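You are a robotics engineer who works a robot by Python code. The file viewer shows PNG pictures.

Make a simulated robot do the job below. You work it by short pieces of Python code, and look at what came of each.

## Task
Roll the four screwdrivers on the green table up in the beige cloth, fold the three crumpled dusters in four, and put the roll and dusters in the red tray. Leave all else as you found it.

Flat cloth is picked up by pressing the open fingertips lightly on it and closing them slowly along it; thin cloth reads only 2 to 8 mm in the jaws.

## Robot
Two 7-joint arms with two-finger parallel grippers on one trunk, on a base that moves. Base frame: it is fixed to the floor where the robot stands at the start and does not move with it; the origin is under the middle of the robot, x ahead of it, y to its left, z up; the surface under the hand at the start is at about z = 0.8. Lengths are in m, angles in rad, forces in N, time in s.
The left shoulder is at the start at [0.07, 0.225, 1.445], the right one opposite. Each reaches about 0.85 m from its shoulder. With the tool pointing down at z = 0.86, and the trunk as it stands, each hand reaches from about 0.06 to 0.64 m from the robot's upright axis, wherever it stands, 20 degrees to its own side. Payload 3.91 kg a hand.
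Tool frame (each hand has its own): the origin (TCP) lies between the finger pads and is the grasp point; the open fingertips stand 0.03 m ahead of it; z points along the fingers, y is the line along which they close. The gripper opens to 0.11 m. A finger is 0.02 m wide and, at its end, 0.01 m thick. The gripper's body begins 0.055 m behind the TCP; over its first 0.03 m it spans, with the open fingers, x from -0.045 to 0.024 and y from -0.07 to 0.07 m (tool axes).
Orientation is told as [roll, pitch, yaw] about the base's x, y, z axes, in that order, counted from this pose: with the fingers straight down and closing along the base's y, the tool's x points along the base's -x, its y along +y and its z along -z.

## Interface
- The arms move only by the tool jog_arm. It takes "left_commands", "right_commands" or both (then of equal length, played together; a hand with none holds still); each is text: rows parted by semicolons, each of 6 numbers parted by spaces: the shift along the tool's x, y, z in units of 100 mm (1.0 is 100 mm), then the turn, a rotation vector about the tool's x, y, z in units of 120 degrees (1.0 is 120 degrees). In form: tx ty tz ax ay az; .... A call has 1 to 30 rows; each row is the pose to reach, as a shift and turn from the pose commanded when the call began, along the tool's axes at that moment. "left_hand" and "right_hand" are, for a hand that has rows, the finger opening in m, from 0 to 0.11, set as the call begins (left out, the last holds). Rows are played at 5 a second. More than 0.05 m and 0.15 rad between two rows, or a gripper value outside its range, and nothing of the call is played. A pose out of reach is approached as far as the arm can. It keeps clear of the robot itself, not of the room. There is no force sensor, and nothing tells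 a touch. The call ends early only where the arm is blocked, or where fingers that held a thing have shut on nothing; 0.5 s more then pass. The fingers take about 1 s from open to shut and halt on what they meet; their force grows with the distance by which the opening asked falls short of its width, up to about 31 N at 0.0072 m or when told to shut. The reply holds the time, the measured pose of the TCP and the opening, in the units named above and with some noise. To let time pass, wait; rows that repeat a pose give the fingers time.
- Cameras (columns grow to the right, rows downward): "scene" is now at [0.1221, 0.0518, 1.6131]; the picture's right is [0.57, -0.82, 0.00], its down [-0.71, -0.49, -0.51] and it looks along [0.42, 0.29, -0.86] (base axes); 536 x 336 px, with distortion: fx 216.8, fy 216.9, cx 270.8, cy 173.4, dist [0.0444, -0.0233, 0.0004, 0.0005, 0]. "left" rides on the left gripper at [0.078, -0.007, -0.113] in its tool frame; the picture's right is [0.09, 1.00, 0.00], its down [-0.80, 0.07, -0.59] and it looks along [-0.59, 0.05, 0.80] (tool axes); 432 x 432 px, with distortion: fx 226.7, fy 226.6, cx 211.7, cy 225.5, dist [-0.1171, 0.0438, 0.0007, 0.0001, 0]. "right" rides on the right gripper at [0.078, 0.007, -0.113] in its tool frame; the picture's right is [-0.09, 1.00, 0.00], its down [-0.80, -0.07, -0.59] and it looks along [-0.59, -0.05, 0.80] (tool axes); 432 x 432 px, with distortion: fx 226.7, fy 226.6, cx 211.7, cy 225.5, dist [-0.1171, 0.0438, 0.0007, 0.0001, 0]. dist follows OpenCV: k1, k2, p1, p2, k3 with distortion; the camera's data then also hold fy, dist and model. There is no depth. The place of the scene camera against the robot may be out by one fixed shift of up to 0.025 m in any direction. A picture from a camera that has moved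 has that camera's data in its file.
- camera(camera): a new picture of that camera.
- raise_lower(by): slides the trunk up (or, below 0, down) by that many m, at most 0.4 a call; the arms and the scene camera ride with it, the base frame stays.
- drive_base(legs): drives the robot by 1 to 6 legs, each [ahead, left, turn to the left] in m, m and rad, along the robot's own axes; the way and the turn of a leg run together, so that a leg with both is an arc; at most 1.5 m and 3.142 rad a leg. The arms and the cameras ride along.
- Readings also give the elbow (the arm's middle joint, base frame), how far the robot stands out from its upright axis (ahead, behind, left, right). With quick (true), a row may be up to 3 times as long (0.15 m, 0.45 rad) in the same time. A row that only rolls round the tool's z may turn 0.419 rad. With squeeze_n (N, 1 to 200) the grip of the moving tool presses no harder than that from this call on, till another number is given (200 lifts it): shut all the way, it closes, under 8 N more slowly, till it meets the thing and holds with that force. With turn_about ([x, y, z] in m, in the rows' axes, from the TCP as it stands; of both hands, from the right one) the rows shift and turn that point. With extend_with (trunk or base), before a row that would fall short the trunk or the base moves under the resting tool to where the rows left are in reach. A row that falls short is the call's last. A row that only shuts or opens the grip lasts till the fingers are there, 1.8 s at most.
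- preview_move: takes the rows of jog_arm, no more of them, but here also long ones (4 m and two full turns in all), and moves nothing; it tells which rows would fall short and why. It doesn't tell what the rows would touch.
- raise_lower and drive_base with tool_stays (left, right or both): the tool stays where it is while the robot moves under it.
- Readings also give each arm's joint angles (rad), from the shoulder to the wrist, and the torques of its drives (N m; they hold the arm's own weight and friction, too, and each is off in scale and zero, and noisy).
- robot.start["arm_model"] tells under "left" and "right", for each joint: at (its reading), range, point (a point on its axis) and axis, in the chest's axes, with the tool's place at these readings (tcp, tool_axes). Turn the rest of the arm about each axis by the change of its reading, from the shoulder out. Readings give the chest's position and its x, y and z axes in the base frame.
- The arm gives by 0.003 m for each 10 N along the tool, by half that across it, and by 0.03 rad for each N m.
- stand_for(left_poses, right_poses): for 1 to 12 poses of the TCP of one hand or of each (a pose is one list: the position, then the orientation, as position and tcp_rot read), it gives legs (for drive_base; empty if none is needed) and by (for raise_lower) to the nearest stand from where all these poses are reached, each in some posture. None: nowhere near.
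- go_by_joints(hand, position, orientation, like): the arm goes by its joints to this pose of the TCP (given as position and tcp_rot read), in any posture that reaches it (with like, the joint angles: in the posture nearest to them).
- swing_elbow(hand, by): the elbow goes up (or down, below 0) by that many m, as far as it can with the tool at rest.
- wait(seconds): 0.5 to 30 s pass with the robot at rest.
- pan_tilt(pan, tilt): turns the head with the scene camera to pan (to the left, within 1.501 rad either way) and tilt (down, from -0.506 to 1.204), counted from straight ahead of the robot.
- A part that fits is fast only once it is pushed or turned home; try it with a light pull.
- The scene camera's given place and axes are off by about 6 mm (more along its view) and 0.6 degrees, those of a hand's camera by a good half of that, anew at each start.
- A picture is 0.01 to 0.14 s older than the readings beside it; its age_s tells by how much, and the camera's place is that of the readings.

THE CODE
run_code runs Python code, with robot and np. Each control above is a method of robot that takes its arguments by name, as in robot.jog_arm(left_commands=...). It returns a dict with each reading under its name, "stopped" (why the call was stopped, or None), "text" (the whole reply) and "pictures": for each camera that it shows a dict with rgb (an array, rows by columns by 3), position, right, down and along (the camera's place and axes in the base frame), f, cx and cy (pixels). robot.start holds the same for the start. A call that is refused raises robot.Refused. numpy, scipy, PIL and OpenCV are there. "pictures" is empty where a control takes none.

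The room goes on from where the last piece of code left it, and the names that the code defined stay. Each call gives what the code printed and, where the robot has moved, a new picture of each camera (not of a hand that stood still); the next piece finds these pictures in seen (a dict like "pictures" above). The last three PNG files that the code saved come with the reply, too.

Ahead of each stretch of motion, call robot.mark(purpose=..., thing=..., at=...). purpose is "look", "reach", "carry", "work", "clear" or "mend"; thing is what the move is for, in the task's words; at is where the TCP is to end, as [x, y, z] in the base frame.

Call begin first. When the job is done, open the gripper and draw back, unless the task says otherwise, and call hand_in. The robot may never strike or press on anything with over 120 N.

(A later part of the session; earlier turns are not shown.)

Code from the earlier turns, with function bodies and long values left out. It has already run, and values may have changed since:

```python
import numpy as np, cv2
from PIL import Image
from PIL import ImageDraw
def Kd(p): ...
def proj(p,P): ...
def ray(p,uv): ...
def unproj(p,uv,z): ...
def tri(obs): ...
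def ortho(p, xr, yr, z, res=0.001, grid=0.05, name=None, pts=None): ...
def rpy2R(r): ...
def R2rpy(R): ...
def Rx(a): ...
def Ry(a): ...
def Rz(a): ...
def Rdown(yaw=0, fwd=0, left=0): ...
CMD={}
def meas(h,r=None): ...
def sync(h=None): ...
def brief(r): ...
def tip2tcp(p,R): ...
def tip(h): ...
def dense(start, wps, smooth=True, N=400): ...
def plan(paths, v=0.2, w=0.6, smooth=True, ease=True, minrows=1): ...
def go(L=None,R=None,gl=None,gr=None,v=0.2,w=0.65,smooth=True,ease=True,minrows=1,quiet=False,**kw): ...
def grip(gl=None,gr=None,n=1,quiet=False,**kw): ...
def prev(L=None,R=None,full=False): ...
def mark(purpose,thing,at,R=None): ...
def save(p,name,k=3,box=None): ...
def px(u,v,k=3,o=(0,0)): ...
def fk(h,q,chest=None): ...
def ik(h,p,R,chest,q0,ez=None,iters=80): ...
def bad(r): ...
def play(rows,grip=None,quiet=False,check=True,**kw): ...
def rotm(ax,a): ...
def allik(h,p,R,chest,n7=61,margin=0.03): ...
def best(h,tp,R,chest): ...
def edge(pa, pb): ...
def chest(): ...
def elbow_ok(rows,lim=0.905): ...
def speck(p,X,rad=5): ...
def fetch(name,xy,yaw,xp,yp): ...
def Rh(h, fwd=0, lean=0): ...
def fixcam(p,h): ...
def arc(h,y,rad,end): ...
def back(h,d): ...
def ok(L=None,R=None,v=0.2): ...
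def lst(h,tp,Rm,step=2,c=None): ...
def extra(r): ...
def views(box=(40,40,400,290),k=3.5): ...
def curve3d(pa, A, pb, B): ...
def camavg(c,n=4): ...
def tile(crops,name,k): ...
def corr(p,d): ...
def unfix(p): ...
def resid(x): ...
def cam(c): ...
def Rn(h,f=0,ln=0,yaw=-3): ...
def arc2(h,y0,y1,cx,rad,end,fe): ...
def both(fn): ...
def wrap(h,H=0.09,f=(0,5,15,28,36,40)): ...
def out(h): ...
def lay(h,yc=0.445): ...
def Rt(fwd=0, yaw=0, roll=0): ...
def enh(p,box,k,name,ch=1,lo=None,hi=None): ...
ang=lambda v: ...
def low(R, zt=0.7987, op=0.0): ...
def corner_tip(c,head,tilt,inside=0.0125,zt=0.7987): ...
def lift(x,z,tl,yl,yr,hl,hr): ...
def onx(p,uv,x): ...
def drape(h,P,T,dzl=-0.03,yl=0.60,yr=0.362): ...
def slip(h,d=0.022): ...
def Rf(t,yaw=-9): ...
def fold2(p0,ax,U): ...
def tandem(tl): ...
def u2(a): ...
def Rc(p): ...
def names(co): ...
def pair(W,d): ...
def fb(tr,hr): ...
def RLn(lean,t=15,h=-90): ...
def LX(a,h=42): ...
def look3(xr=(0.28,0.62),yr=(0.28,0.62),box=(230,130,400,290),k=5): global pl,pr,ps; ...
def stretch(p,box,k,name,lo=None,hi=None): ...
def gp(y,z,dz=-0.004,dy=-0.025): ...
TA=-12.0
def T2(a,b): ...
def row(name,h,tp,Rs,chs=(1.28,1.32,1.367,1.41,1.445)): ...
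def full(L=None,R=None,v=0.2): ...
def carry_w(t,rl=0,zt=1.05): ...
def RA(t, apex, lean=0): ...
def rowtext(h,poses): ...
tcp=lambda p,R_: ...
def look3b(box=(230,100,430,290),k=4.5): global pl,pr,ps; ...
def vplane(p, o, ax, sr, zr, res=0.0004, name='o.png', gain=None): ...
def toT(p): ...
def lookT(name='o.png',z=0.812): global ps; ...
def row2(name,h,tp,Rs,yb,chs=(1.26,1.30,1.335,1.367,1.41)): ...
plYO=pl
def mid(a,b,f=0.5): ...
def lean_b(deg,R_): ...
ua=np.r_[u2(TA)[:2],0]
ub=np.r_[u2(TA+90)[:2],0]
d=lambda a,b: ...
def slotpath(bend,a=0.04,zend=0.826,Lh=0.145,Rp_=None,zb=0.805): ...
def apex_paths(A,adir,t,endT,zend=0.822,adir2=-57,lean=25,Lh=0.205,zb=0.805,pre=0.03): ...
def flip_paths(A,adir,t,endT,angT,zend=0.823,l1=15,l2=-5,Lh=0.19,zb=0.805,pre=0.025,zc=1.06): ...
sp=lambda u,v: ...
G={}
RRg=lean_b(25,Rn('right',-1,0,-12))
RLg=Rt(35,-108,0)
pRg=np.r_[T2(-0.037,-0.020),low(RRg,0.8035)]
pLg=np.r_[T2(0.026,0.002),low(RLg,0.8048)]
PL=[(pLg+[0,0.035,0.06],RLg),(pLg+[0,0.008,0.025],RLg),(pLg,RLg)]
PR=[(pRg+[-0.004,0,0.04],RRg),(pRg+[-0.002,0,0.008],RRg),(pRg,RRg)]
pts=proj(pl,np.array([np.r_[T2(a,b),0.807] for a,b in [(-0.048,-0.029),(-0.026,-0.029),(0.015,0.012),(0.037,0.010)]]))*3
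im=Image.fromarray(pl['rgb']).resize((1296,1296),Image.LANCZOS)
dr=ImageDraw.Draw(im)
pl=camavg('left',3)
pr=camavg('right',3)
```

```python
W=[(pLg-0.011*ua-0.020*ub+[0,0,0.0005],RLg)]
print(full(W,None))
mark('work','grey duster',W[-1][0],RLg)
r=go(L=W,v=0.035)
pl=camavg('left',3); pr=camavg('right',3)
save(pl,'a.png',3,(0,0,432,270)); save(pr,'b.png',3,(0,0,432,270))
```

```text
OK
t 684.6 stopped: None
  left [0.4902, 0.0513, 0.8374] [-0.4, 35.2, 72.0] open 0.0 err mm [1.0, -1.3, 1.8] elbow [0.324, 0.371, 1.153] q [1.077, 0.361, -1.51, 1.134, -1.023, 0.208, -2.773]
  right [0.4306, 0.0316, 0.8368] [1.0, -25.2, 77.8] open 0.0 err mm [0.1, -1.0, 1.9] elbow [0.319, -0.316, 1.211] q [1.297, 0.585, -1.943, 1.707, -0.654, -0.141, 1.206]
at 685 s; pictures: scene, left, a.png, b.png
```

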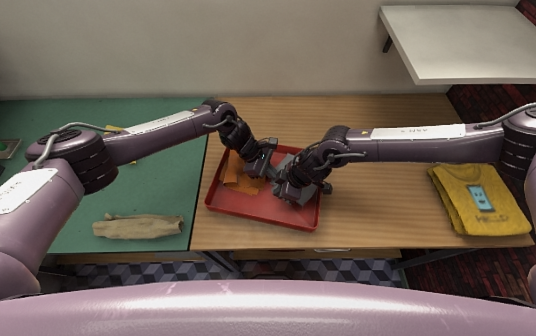

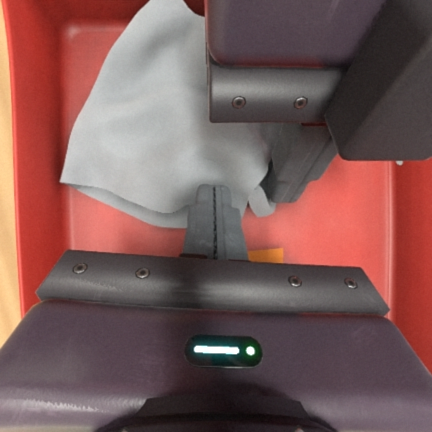

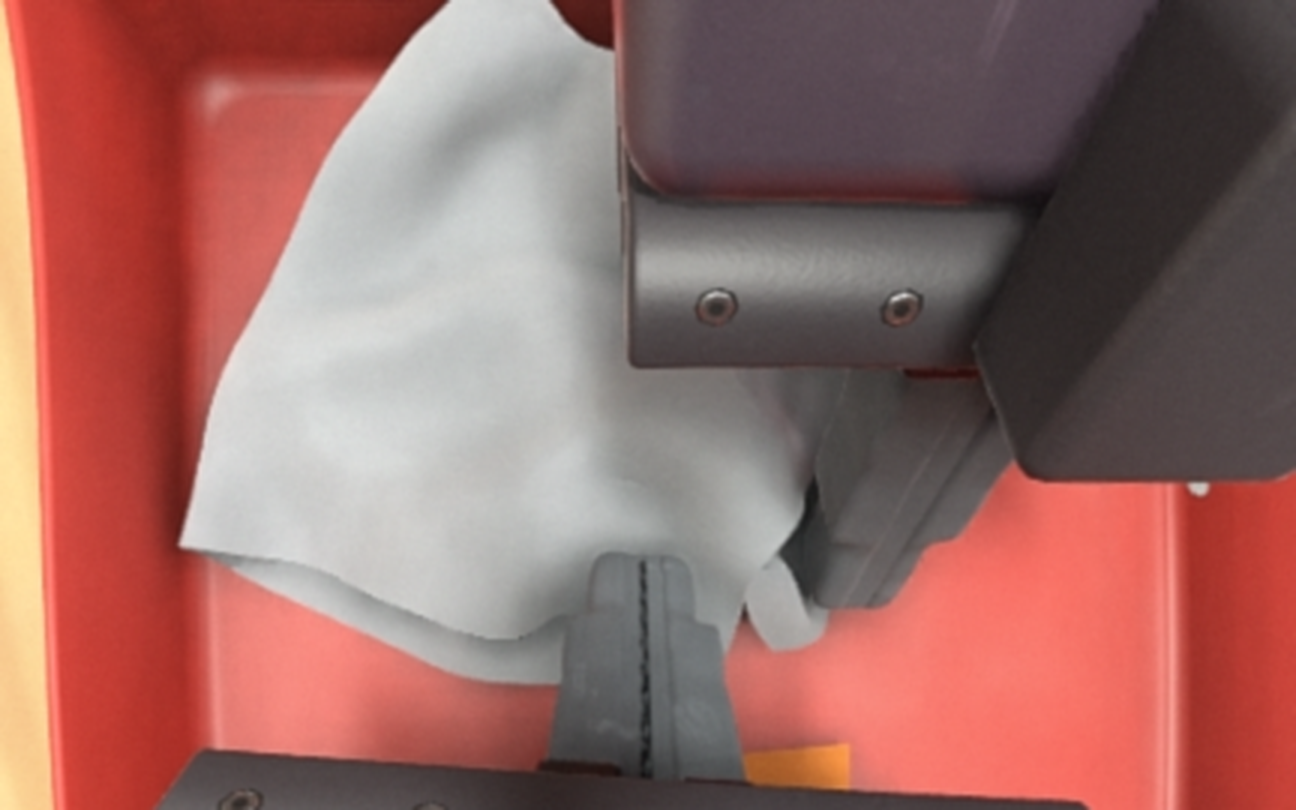

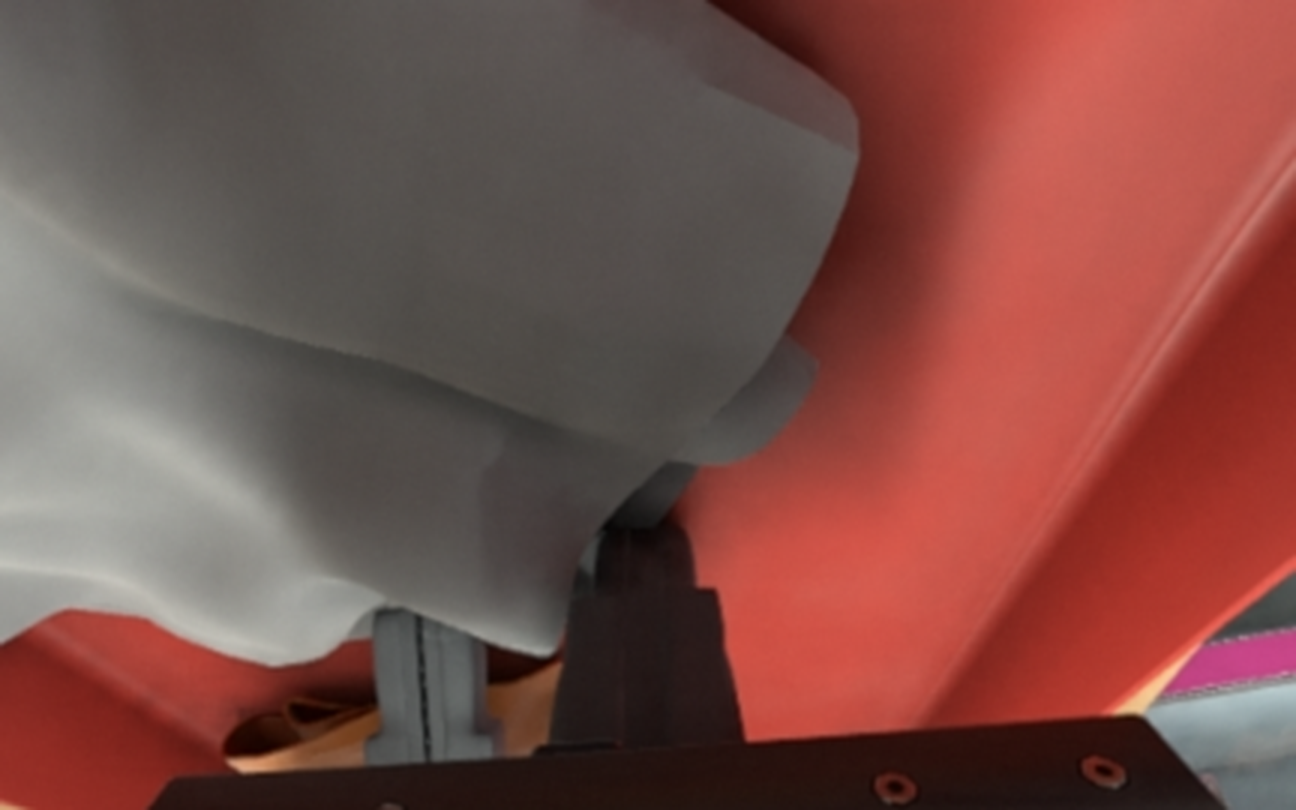

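```python
pL=tip('left'); pR=tip('right')
PL=[(pL+[0,0.003,0.02],RLg),(pL+[0.005,0.025,0.06],RLg),(np.r_[T2(0.025,0.06),0.905],Rt(30,-95,0))]
PR=[(pR+[0,0,0.002],RRg),(pR+[-0.008,-0.003,0.035],RRg),(np.r_[T2(-0.075,-0.085),0.90],lean_b(18,Rn('right',-1,0,-12)))]
print(full(PL,PR))
mark('clear','grey duster',PL[-1][0],PL[-1][1])
r=go(L=PL,R=PR,v=0.14)
pl=camavg('left',5); pr=camavg('right',5); ps=camavg('scene',6)
save(pl,'a.png',3,(0,0,432,270)); save(pr,'b.png',3,(0,0,432,270)); save(ps,'s.png',6,(190,120,350,245))
```

```text
OK
t 687.1 stopped: None
  left [0.5107, 0.1246, 0.9299] [-0.1, 30.0, 84.9] open 0.0 err mm [-0.5, -0.8, -1.1] elbow [0.305, 0.446, 1.194] q [1.175, 0.637, -1.384, 1.473, -1.148, 0.098, -2.475]
  right [0.3802, -0.0202, 0.9283] [1.2, -17.9, 77.7] open 0.0 err mm [-0.4, -0.5, -0.2] elbow [0.296, -0.363, 1.272] q [1.531, 0.777, -1.922, 2.087, -0.937, -0.159, 1.433]
at 687 s; pictures: scene, right, left, a.png, b.png, s.png
```

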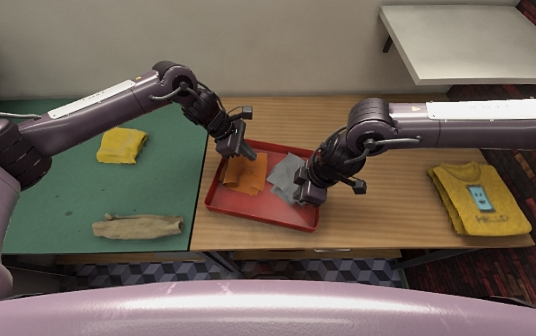

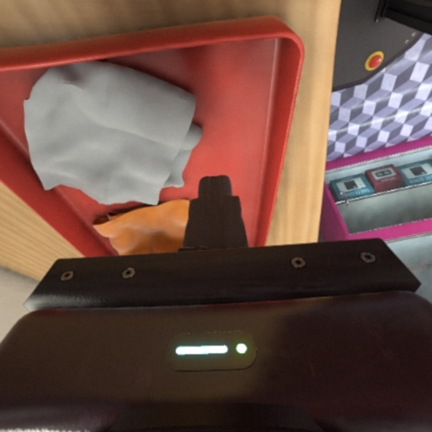

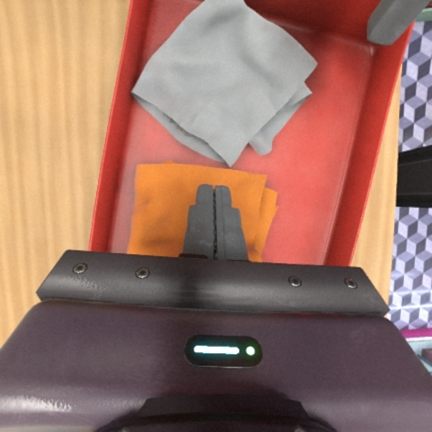

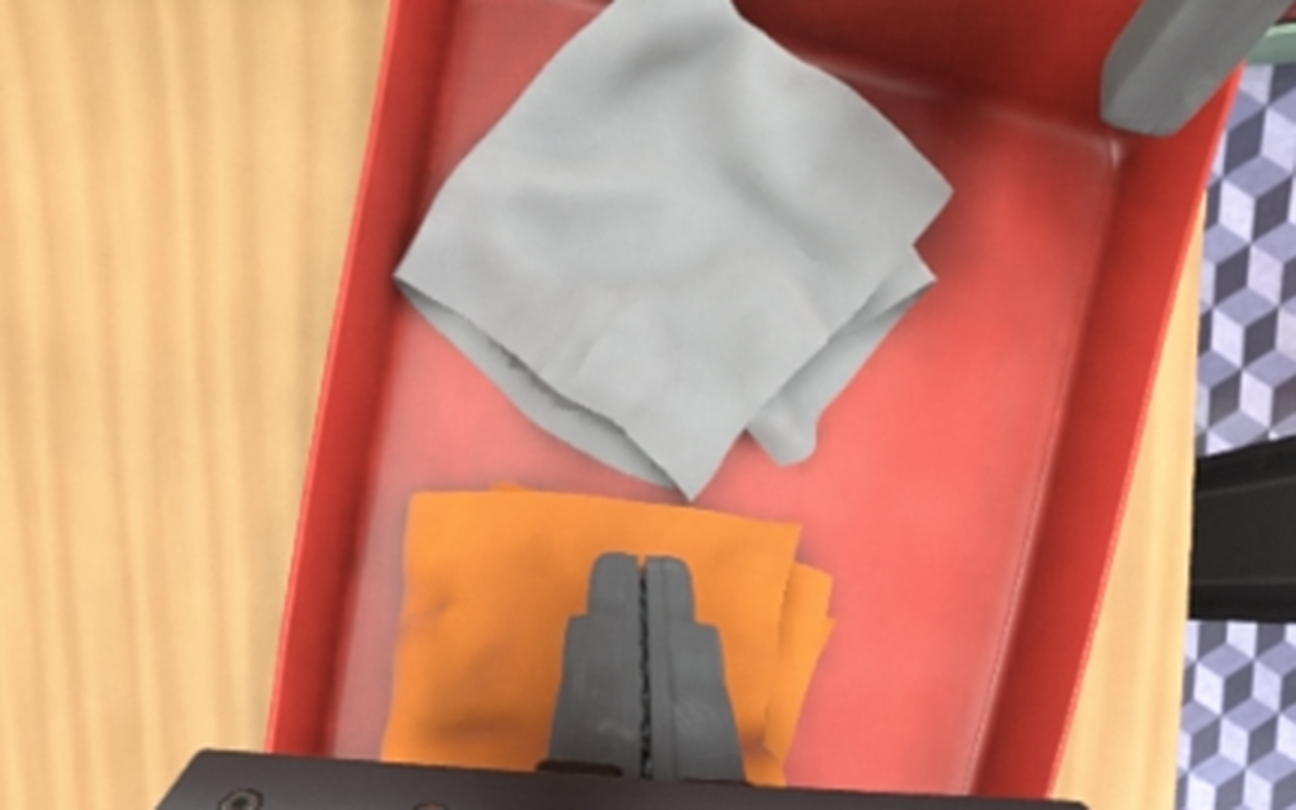

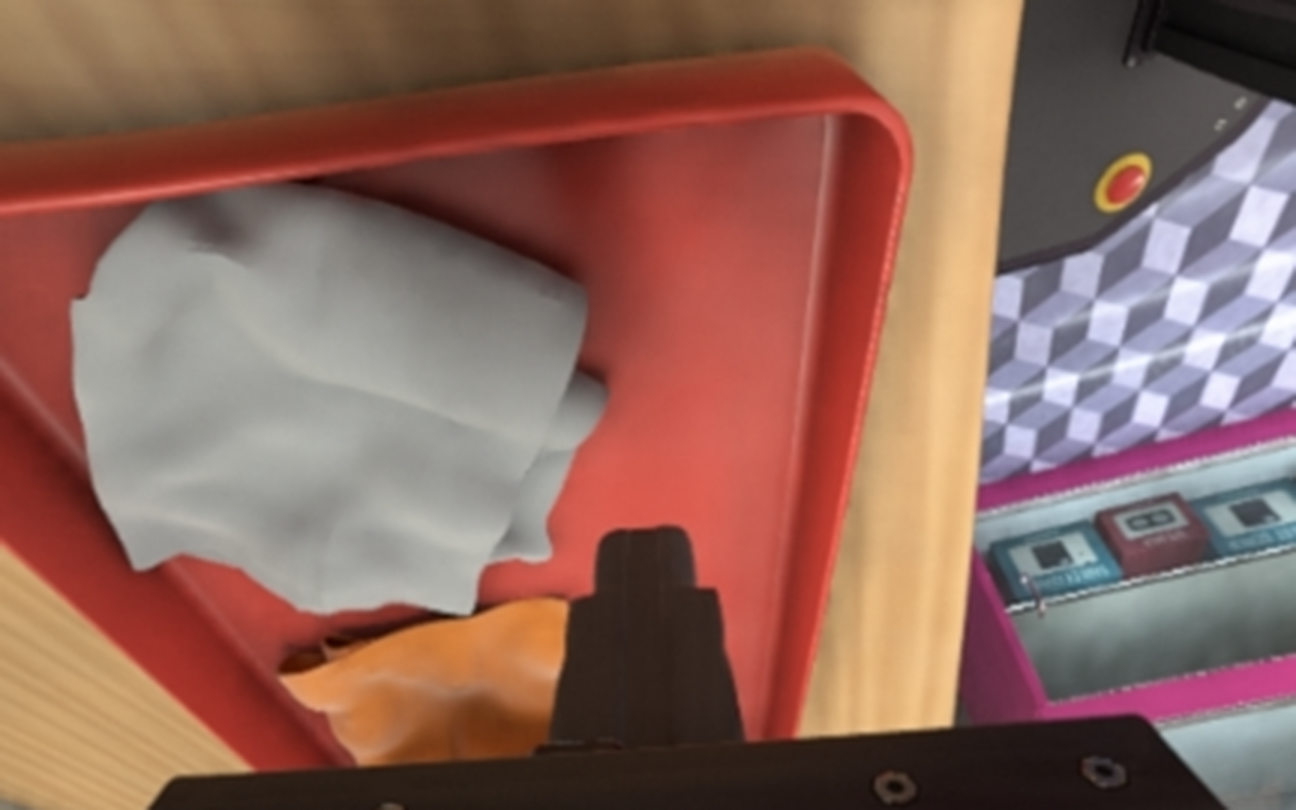

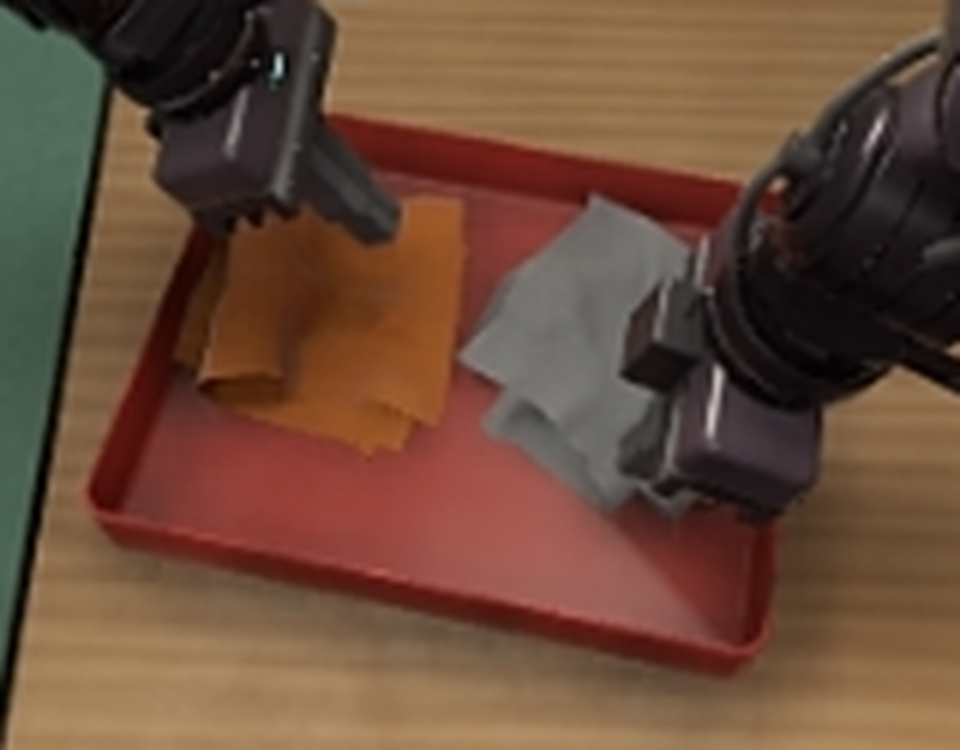

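```python
for nm,a,b in [('g4',(693,501),(471,613)),('g2',(783,465),(535,562)),('gFL',(395,276),(137,570)),('gosp',(953,190),(586,298)),('gisp',(937,280),(607,395))]:
    X,e=tri([(pl,px(*a)),(pr,px(*b))]); G[nm]=X; print(nm,np.round(X,4),toT(X),e)
print(d('g2','g4'), toT(unproj(pl,px(680,487),0.807)[0]))
stretch(pl,(190,105,300,180),9,'a.png',110,220)
save(ps,'b.png',12,(85,115,160,175))
ortho(plYO,(0.53,0.75),(0.49,0.72),0.815,0.0003,0.05,'o.png')
```

```text
g4 [0.4829 0.076  0.8103] [0.006 0.021] [np.float64(0.0008), np.float64(0.0008)]
g2 [0.4468 0.0616 0.8048] [-0.027 -0.001] [np.float64(0.0012), np.float64(0.0012)]
gFL [ 0.588  -0.0028  0.8206] [ 0.125 -0.035] [np.float64(0.0015), np.float64(0.0015)]
gosp [ 0.3864 -0.0388  0.8188] [-0.065 -0.112] [np.float64(0.0001), np.float64(0.0001)]
gisp [ 0.3911 -0.0069  0.8158] [-0.067 -0.08 ] [np.float64(0.0), np.float64(0.0)]
0.039 [0.012 0.016]
at 687 s; pictures: a.png, b.png, o.png
```

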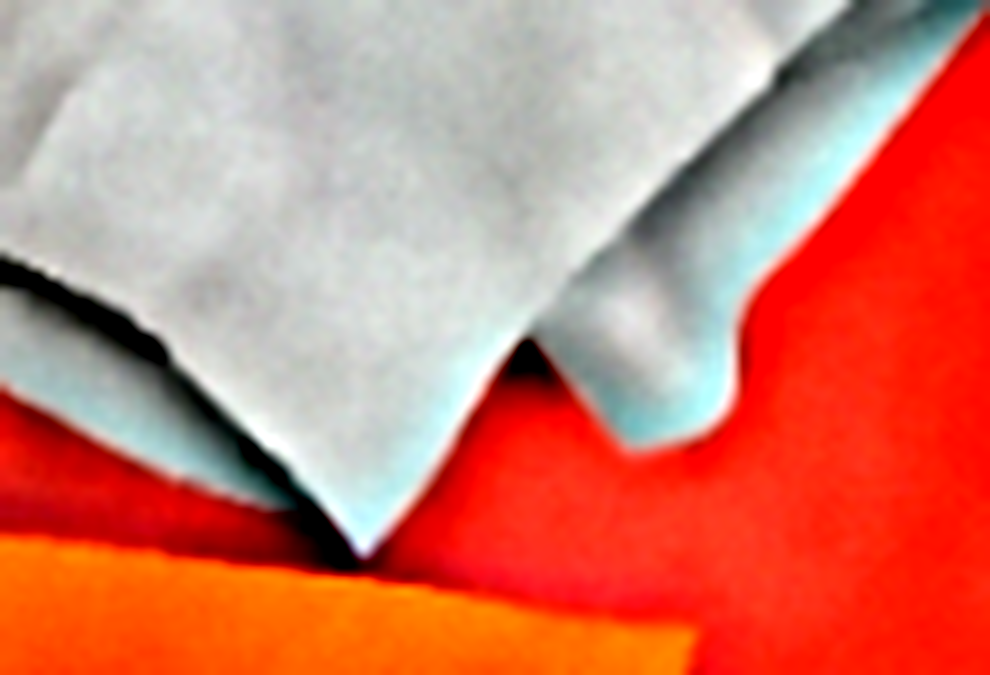

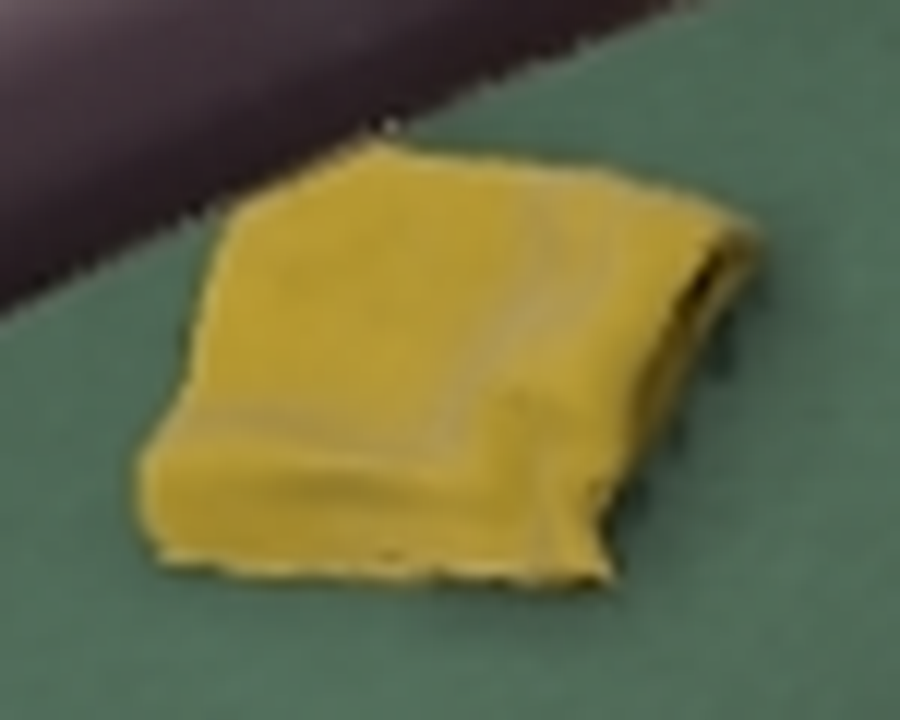

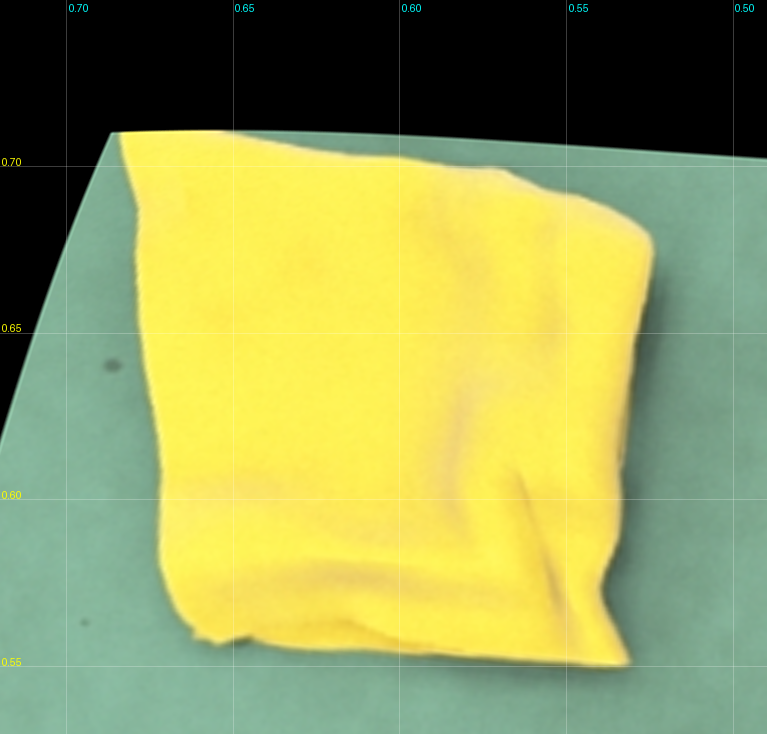

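```python
AY=np.array([0.678,0.527]); adY=-53; tY=30; innY=u2(adY+180)[:2]
RY=RA(tY,adY,-4); PY=np.r_[AY+0.013*innY+0.003*u2(adY+90)[:2],low(RY,0.8005)]
RW=(np.array([0.39,-0.15,0.915]),lean_b(12,Rn('right',-1,0,-6)))
appr=[(np.array([0.57,0.27,0.93]),Rt(32,-40,0)),(np.array([0.64,0.47,0.905]),mid(Rt(32,0,0),RY,0.5)),(PY+[-0.002,0,0.035],RY)]
def ypaths(p,Lh=0.175,zend=0.83,endT=(0.09,0.012),angT=0,pre=0.022,zb=0.806):
    ad2=angT+TA; d_=u2(ad2)[:2]; e=np.r_[T2(*endT),zend]; S=Lh+pre; s0=e[:2]-S*d_; o2=ad2-180
    up=[(p+np.r_[0.008*innY,0.05],RA(tY,adY,2)),(p+np.r_[0.04*innY,0.15],RA(tY+4,adY,14)),(np.r_[p[:2]+0.04*innY+[-0.01,-0.03],1.045],RA(tY+10,adY-10,22))]
    over=[(np.array([0.60,0.38,1.065]),RA(44,-110,0)),(np.array([0.52,0.23,1.07]),RA(36,-155,-10)),(np.r_[s0+0.05*d_+[0,0.02],1.06],RA(tY,o2+8,-10))]
    down=[(np.r_[s0+0.005*d_,zb+Lh+0.02],RA(tY,o2,-10))]+[(np.r_[s0+f*S*d_,zb+z*Lh],RA(tY,o2,-10*l)) for f,z,l in [(0.11,1.0,0.9),(0.35,0.86,0.7),(0.60,0.61,0.45),(0.825,0.34,0.2)]]+[(e,RA(tY,o2,0))]
    return up,over,down
up,over,down=ypaths(PY)
print(full(appr,[RW]*3)); print(full(appr+[(PY,RY)]+up+over+down,None))
rows=plan({'left':appr+[(PY,RY)]+up},0.2); print(elbow_ok(rows['left'][::4]))
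```

```text
OK
OK
0.5516891427636618
at 687 s; pictures: scene
```

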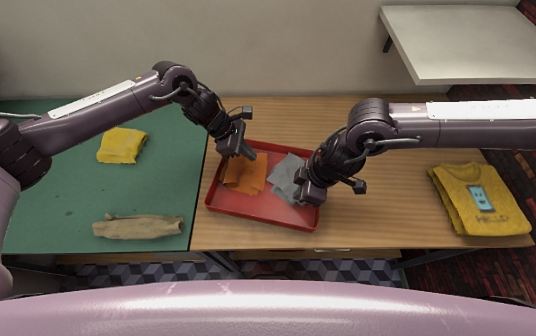

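```python
pr0=tip('right'); Rr0=CMD['right'][1]
PR=[(pr0+(RW[0]-pr0)*f+[0,0,0.004],mid(Rr0,RW[1],f)) for f in (0.45,0.85)]+[RW]
mark('reach','yellow duster',appr[-1][0],RY)
r=go(L=appr,R=PR,gl=0.04,v=0.25,w=0.7)
pl=camavg('left',4); save(pl,'a.png',3,(0,0,432,270)); lookT()
print(proj(pl,np.array([np.r_[AY,0.82]]))*3)
```

```text
t 691.3 stopped: None
  left [0.6597, 0.5282, 0.8649] [-4.4, 29.7, -145.2] open 0.04 err mm [0.0, -0.5, -1.5] elbow [0.275, 0.471, 1.17] q [1.021, 0.733, -1.143, 0.812, -0.829, -0.614, -1.213]
  right [0.3889, -0.1557, 0.9442] [-0.4, -11.7, 84.0] open 0.0 err mm [-0.3, 0.5, -0.2] elbow [0.216, -0.429, 1.292] q [1.669, 1.126, -1.986, 2.115, -1.082, -0.038, 1.049]
[[691.94175029 600.10918442]]
at 691 s; pictures: scene, right, left, a.png, o.png
```

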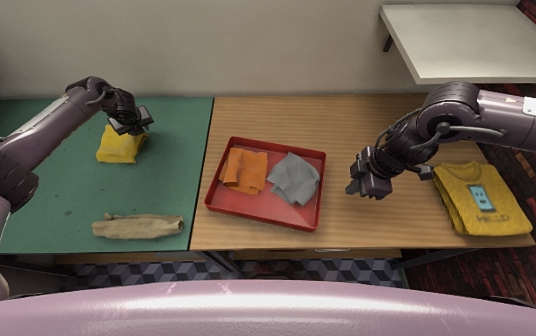

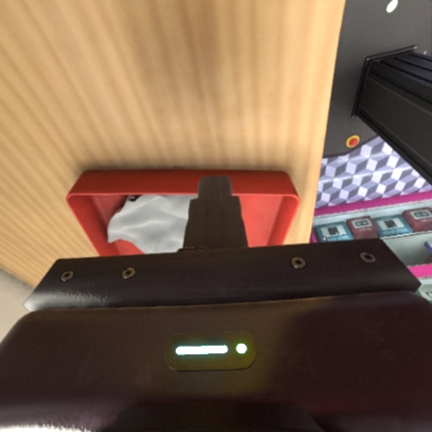

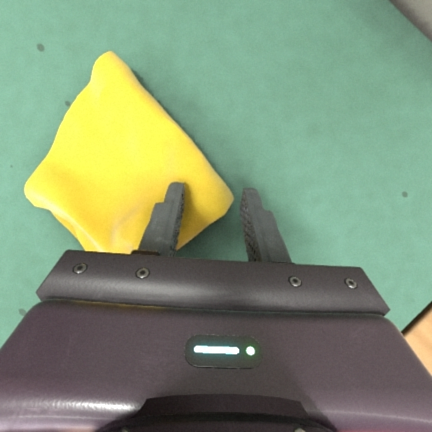

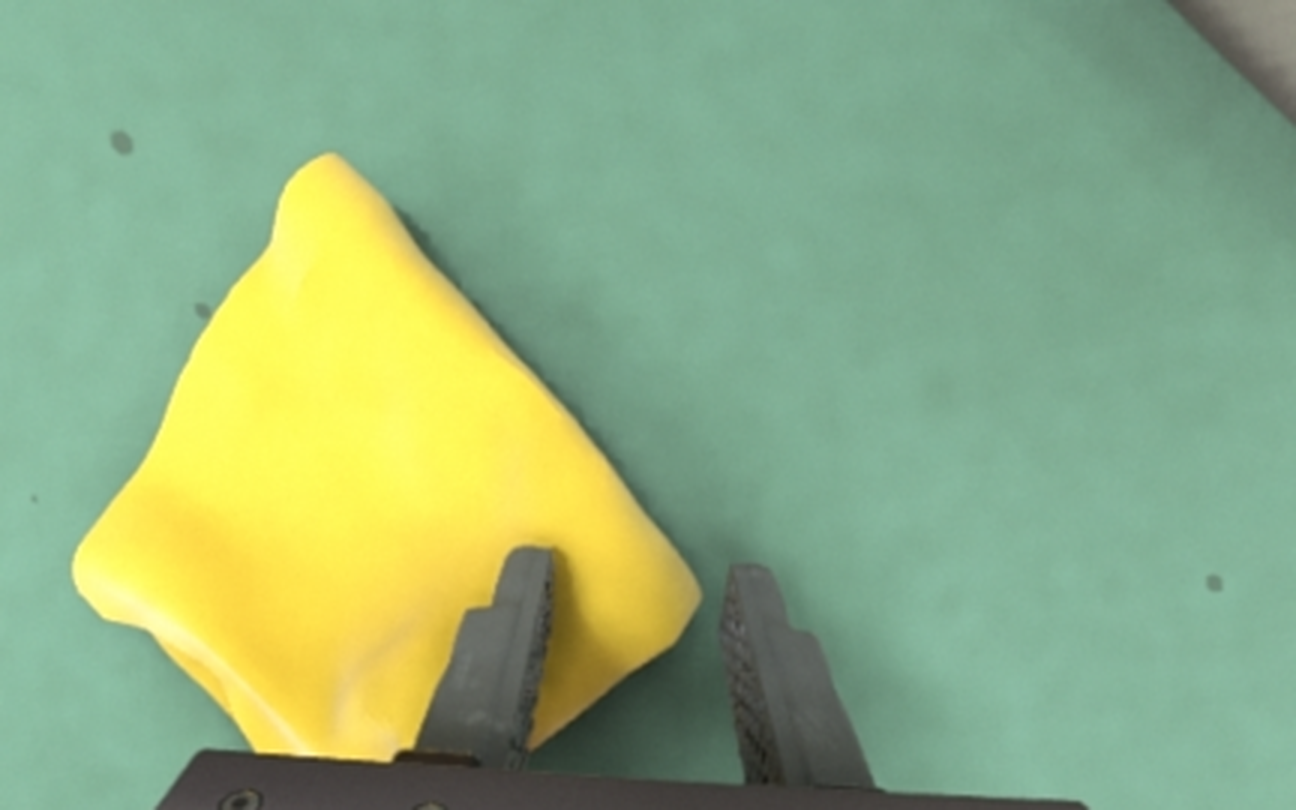

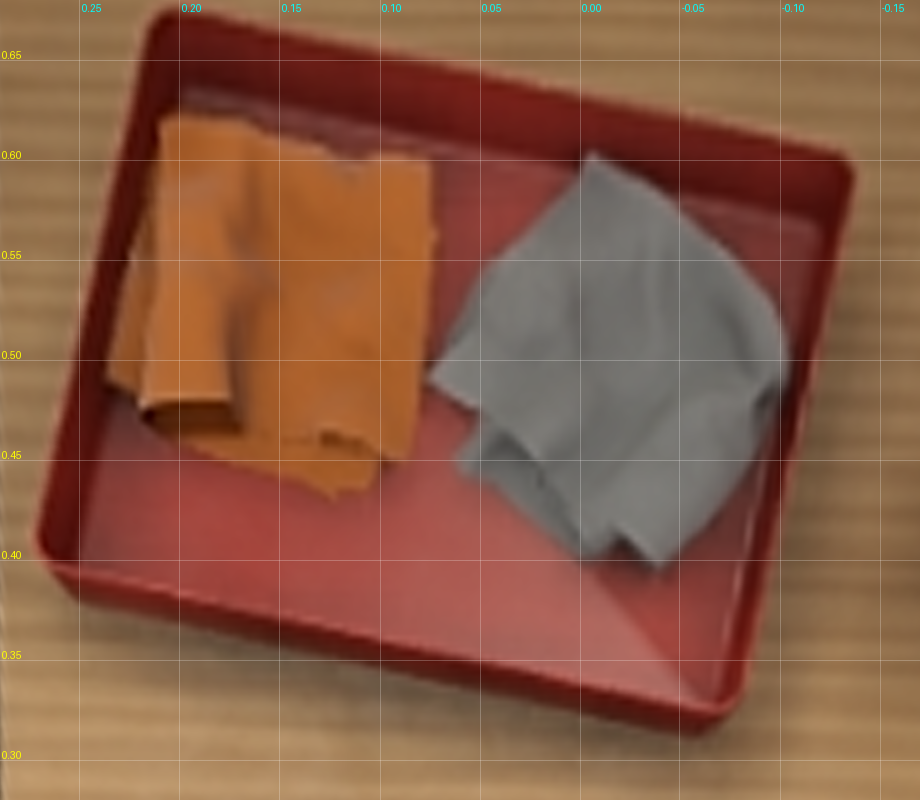

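```python
PY=PY-np.r_[0.002*innY,0]
mark('reach','yellow duster',PY,RY)
r=go(L=[(PY,RY)],v=0.07)
pl=camavg('left',2); save(pl,'a.png',3,(0,0,432,270))
```

```text
t 692.6 stopped: None
  left [0.6632, 0.5273, 0.8329] [-4.7, 30.0, -145.3] open 0.0405 err mm [0.3, 0.2, 1.5] elbow [0.286, 0.45, 1.158] q [1.005, 0.648, -1.175, 0.665, -0.731, -0.567, -1.278]
  right [0.3884, -0.1564, 0.9441] [-0.4, -11.8, 84.0] open 0.0 err mm [-0.8, -0.2, -0.3] elbow [0.216, -0.429, 1.292] q [1.669, 1.124, -1.986, 2.112, -1.082, -0.037, 1.047]
at 693 s; pictures: scene, left, a.png
```

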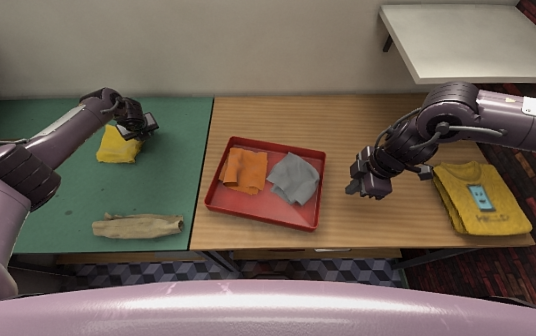

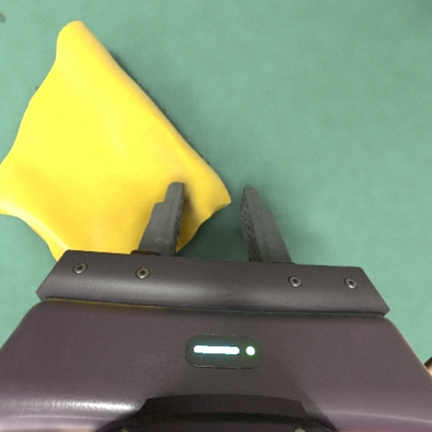

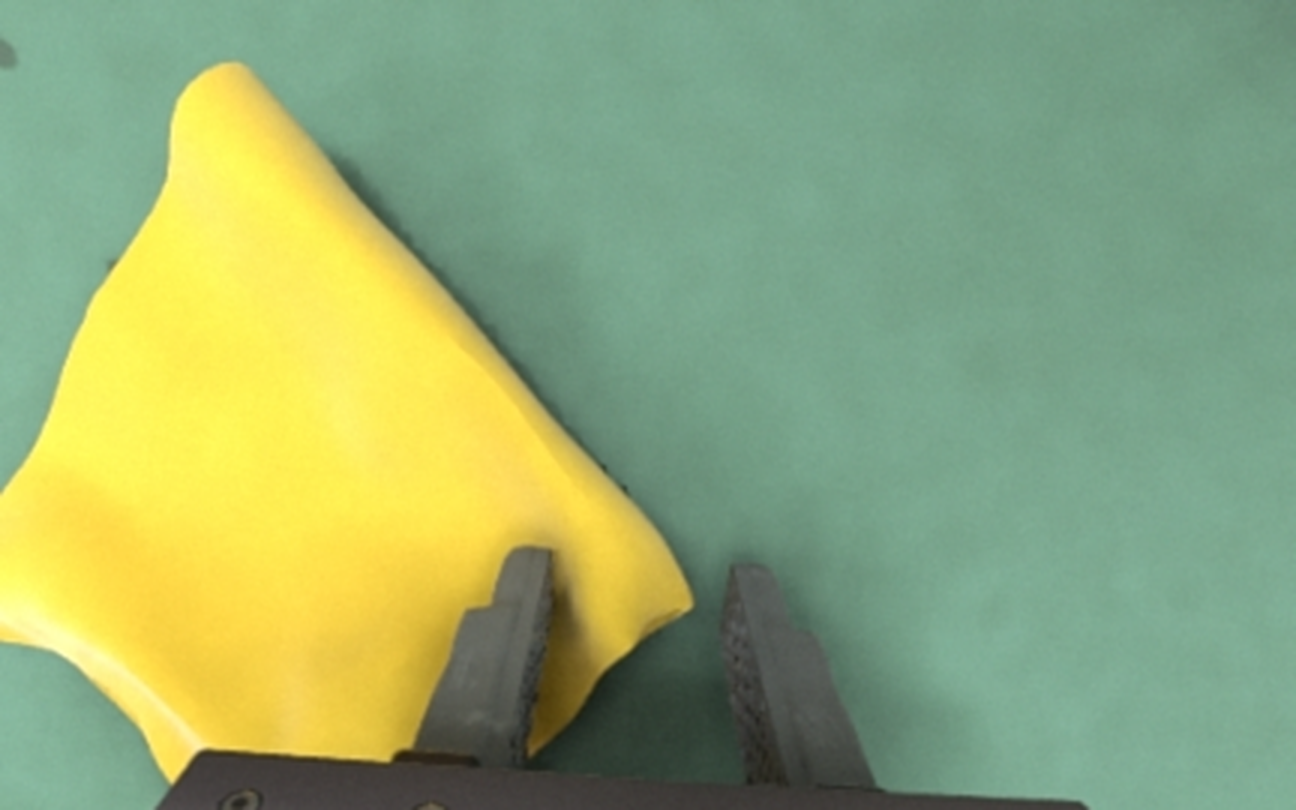

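```python
sh=np.r_[innY,0]*0.013
rows=[(tcp(PY+sh*f,RY),RY) for f in (0.2,0.55,0.9,1.0,1.0)]
r=play({'left':rows},{'left':0.0},squeeze_n=24)
pl=camavg('left',2); save(pl,'a.png',3,(0,0,432,270))
```

```text
t 694.3 stopped: None
  left [0.6562, 0.5379, 0.8342] [-4.5, 30.3, -145.4] open 0.0039 err mm [1.1, 0.4, 2.8] elbow [0.277, 0.462, 1.159] q [0.99, 0.696, -1.175, 0.717, -0.728, -0.559, -1.269]
  right [0.389, -0.1566, 0.9438] [-0.4, -11.8, 84.0] open 0.0 err mm [-0.2, -0.4, -0.6] elbow [0.216, -0.429, 1.292] q [1.669, 1.124, -1.986, 2.11, -1.08, -0.037, 1.047]
at 694 s; pictures: scene, left, a.png
```

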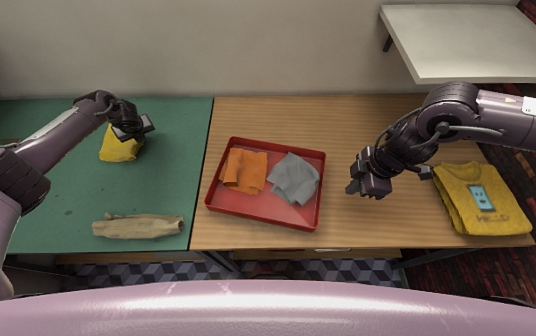

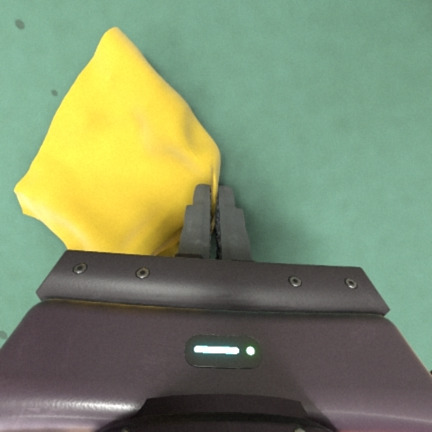

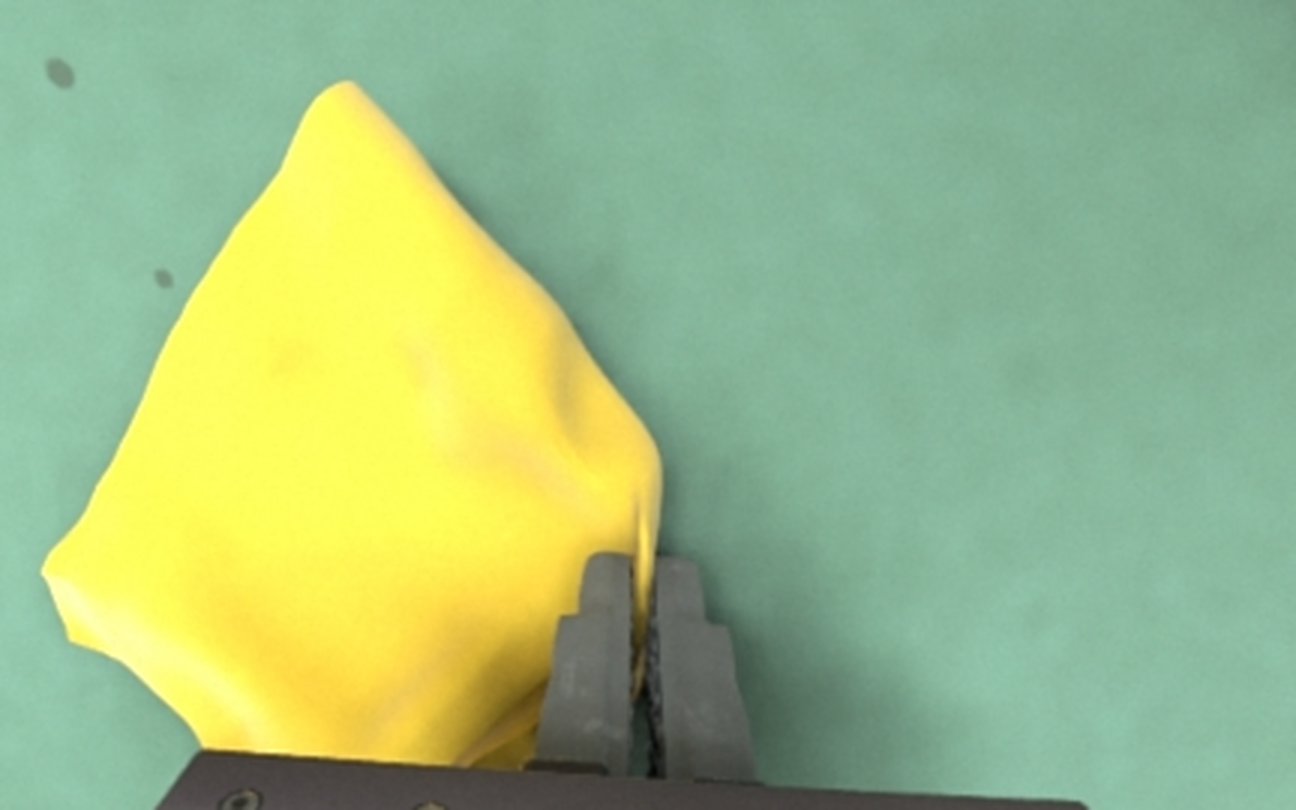

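```python
up,over,down=ypaths(tip('left'))
s=full(up+over+down,None); print(s)
if s=='OK':
    mark('carry','yellow duster',down[-1][0],down[-1][1])
    r=go(L=up+over,v=0.2,w=0.65)
    ps=camavg('scene',8); save(ps,'s.png',5,(170,90,360,260)); pl=camavg('left',2); save(pl,'a.png',2)
    hd=ang(CMD['left'][1][:,1])-90; print(hd)
    vplane(ps,tip('left')+[0.006,0.004,0],hd+180 if abs(((hd+180-90)+180)%360-180)<90 else hd,(-0.16,0.16),(0.80,1.10),gain=(20,230))
```

```text
OK
t 700.4 stopped: None
  left [0.416, 0.1163, 1.0838] [-11.4, 29.5, 80.2] open 0.0035 err mm [-0.3, 0.4, -1.8] elbow [0.268, 0.506, 1.246] q [1.326, 0.894, -1.196, 2.159, -1.26, 0.035, -2.019]
  right [0.3892, -0.1567, 0.9437] [-0.3, -11.8, 84.0] open 0.0 err mm [-0.0, -0.5, -0.7] elbow [0.217, -0.429, 1.293] q [1.665, 1.122, -1.988, 2.108, -1.077, -0.04, 1.045]
86.0
at 701 s; pictures: scene, left, s.png, a.png, o.png
```

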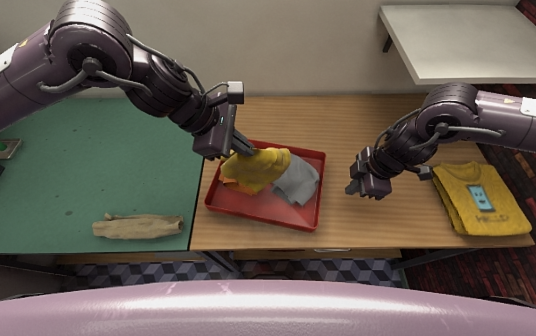

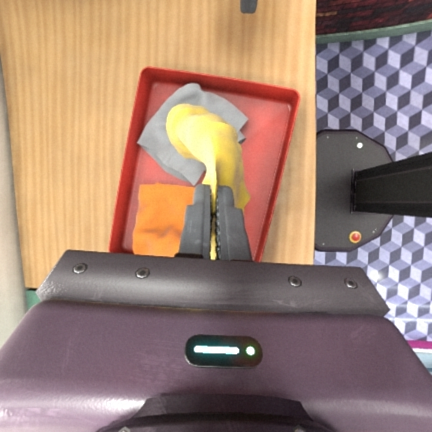

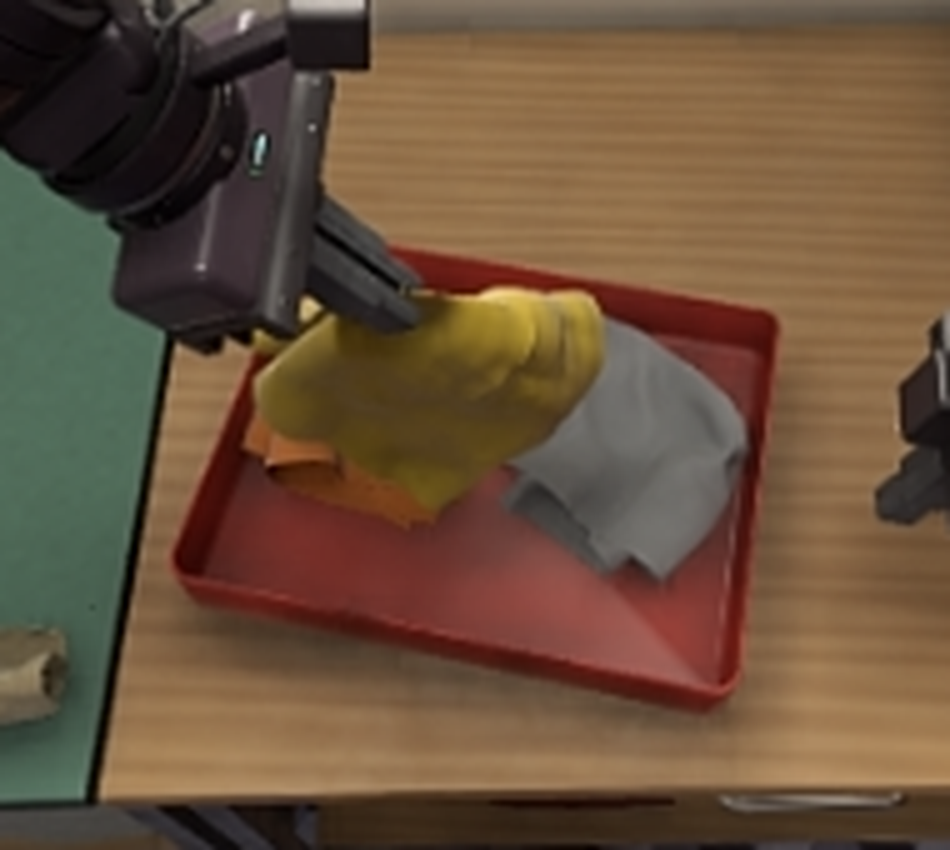

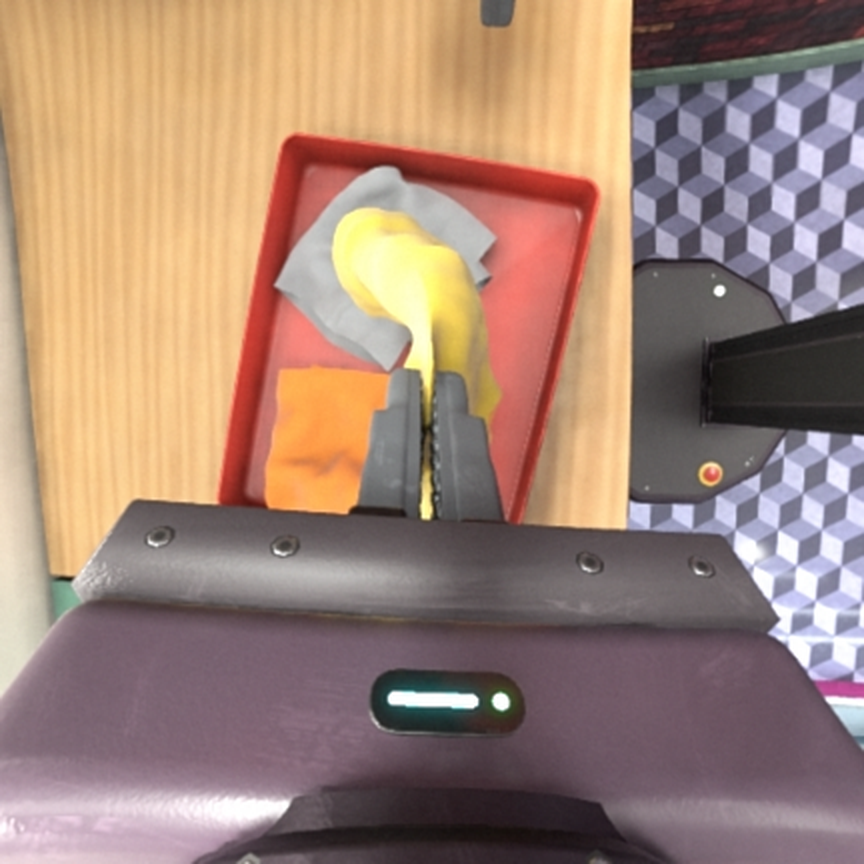

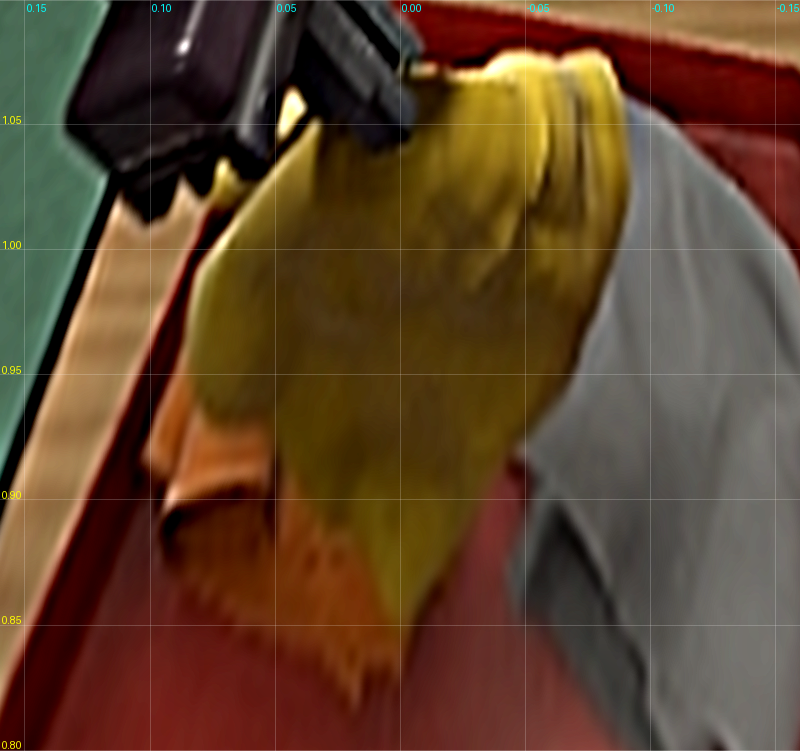

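```python
print(tip('left'), tip('right'))
print(len(down))
for p_,R_ in down: print(np.round(toT(p_),3), round(p_[2],3), np.round(R_[:,2],2))
```

```text
[0.41974053 0.10058874 1.06      ] [ 0.39  -0.15   0.915]
6
[-0.102  0.012] 1.001 [ 0.04 -0.52 -0.85]
[-0.085  0.012] 0.981 [ 0.03 -0.52 -0.86]
[-0.038  0.012] 0.956 [-0.   -0.51 -0.86]
[0.011 0.012] 0.913 [-0.04 -0.5  -0.86]
[0.056 0.012] 0.866 [-0.07 -0.5  -0.87]
[0.09  0.012] 0.83 [-0.1  -0.49 -0.87]
at 701 s; pictures: none, as the robot has not moved
```

```python
ps=camavg('scene',4); save(ps,'s.png',3); pl=cam('left'); save(pl,'l.png',2); pr=cam('right'); save(pr,'r.png',2)
print(meas('left'))
```

```text
(array([0.416 , 0.1163, 1.0838]), array([[-0.14792117, -0.98255114,  0.11275012],
       [-0.85762973,  0.07066074, -0.50939013],
       [ 0.49253485, -0.17204744, -0.85311728]]))
at 704 s; pictures: s.png, l.png, r.png
```

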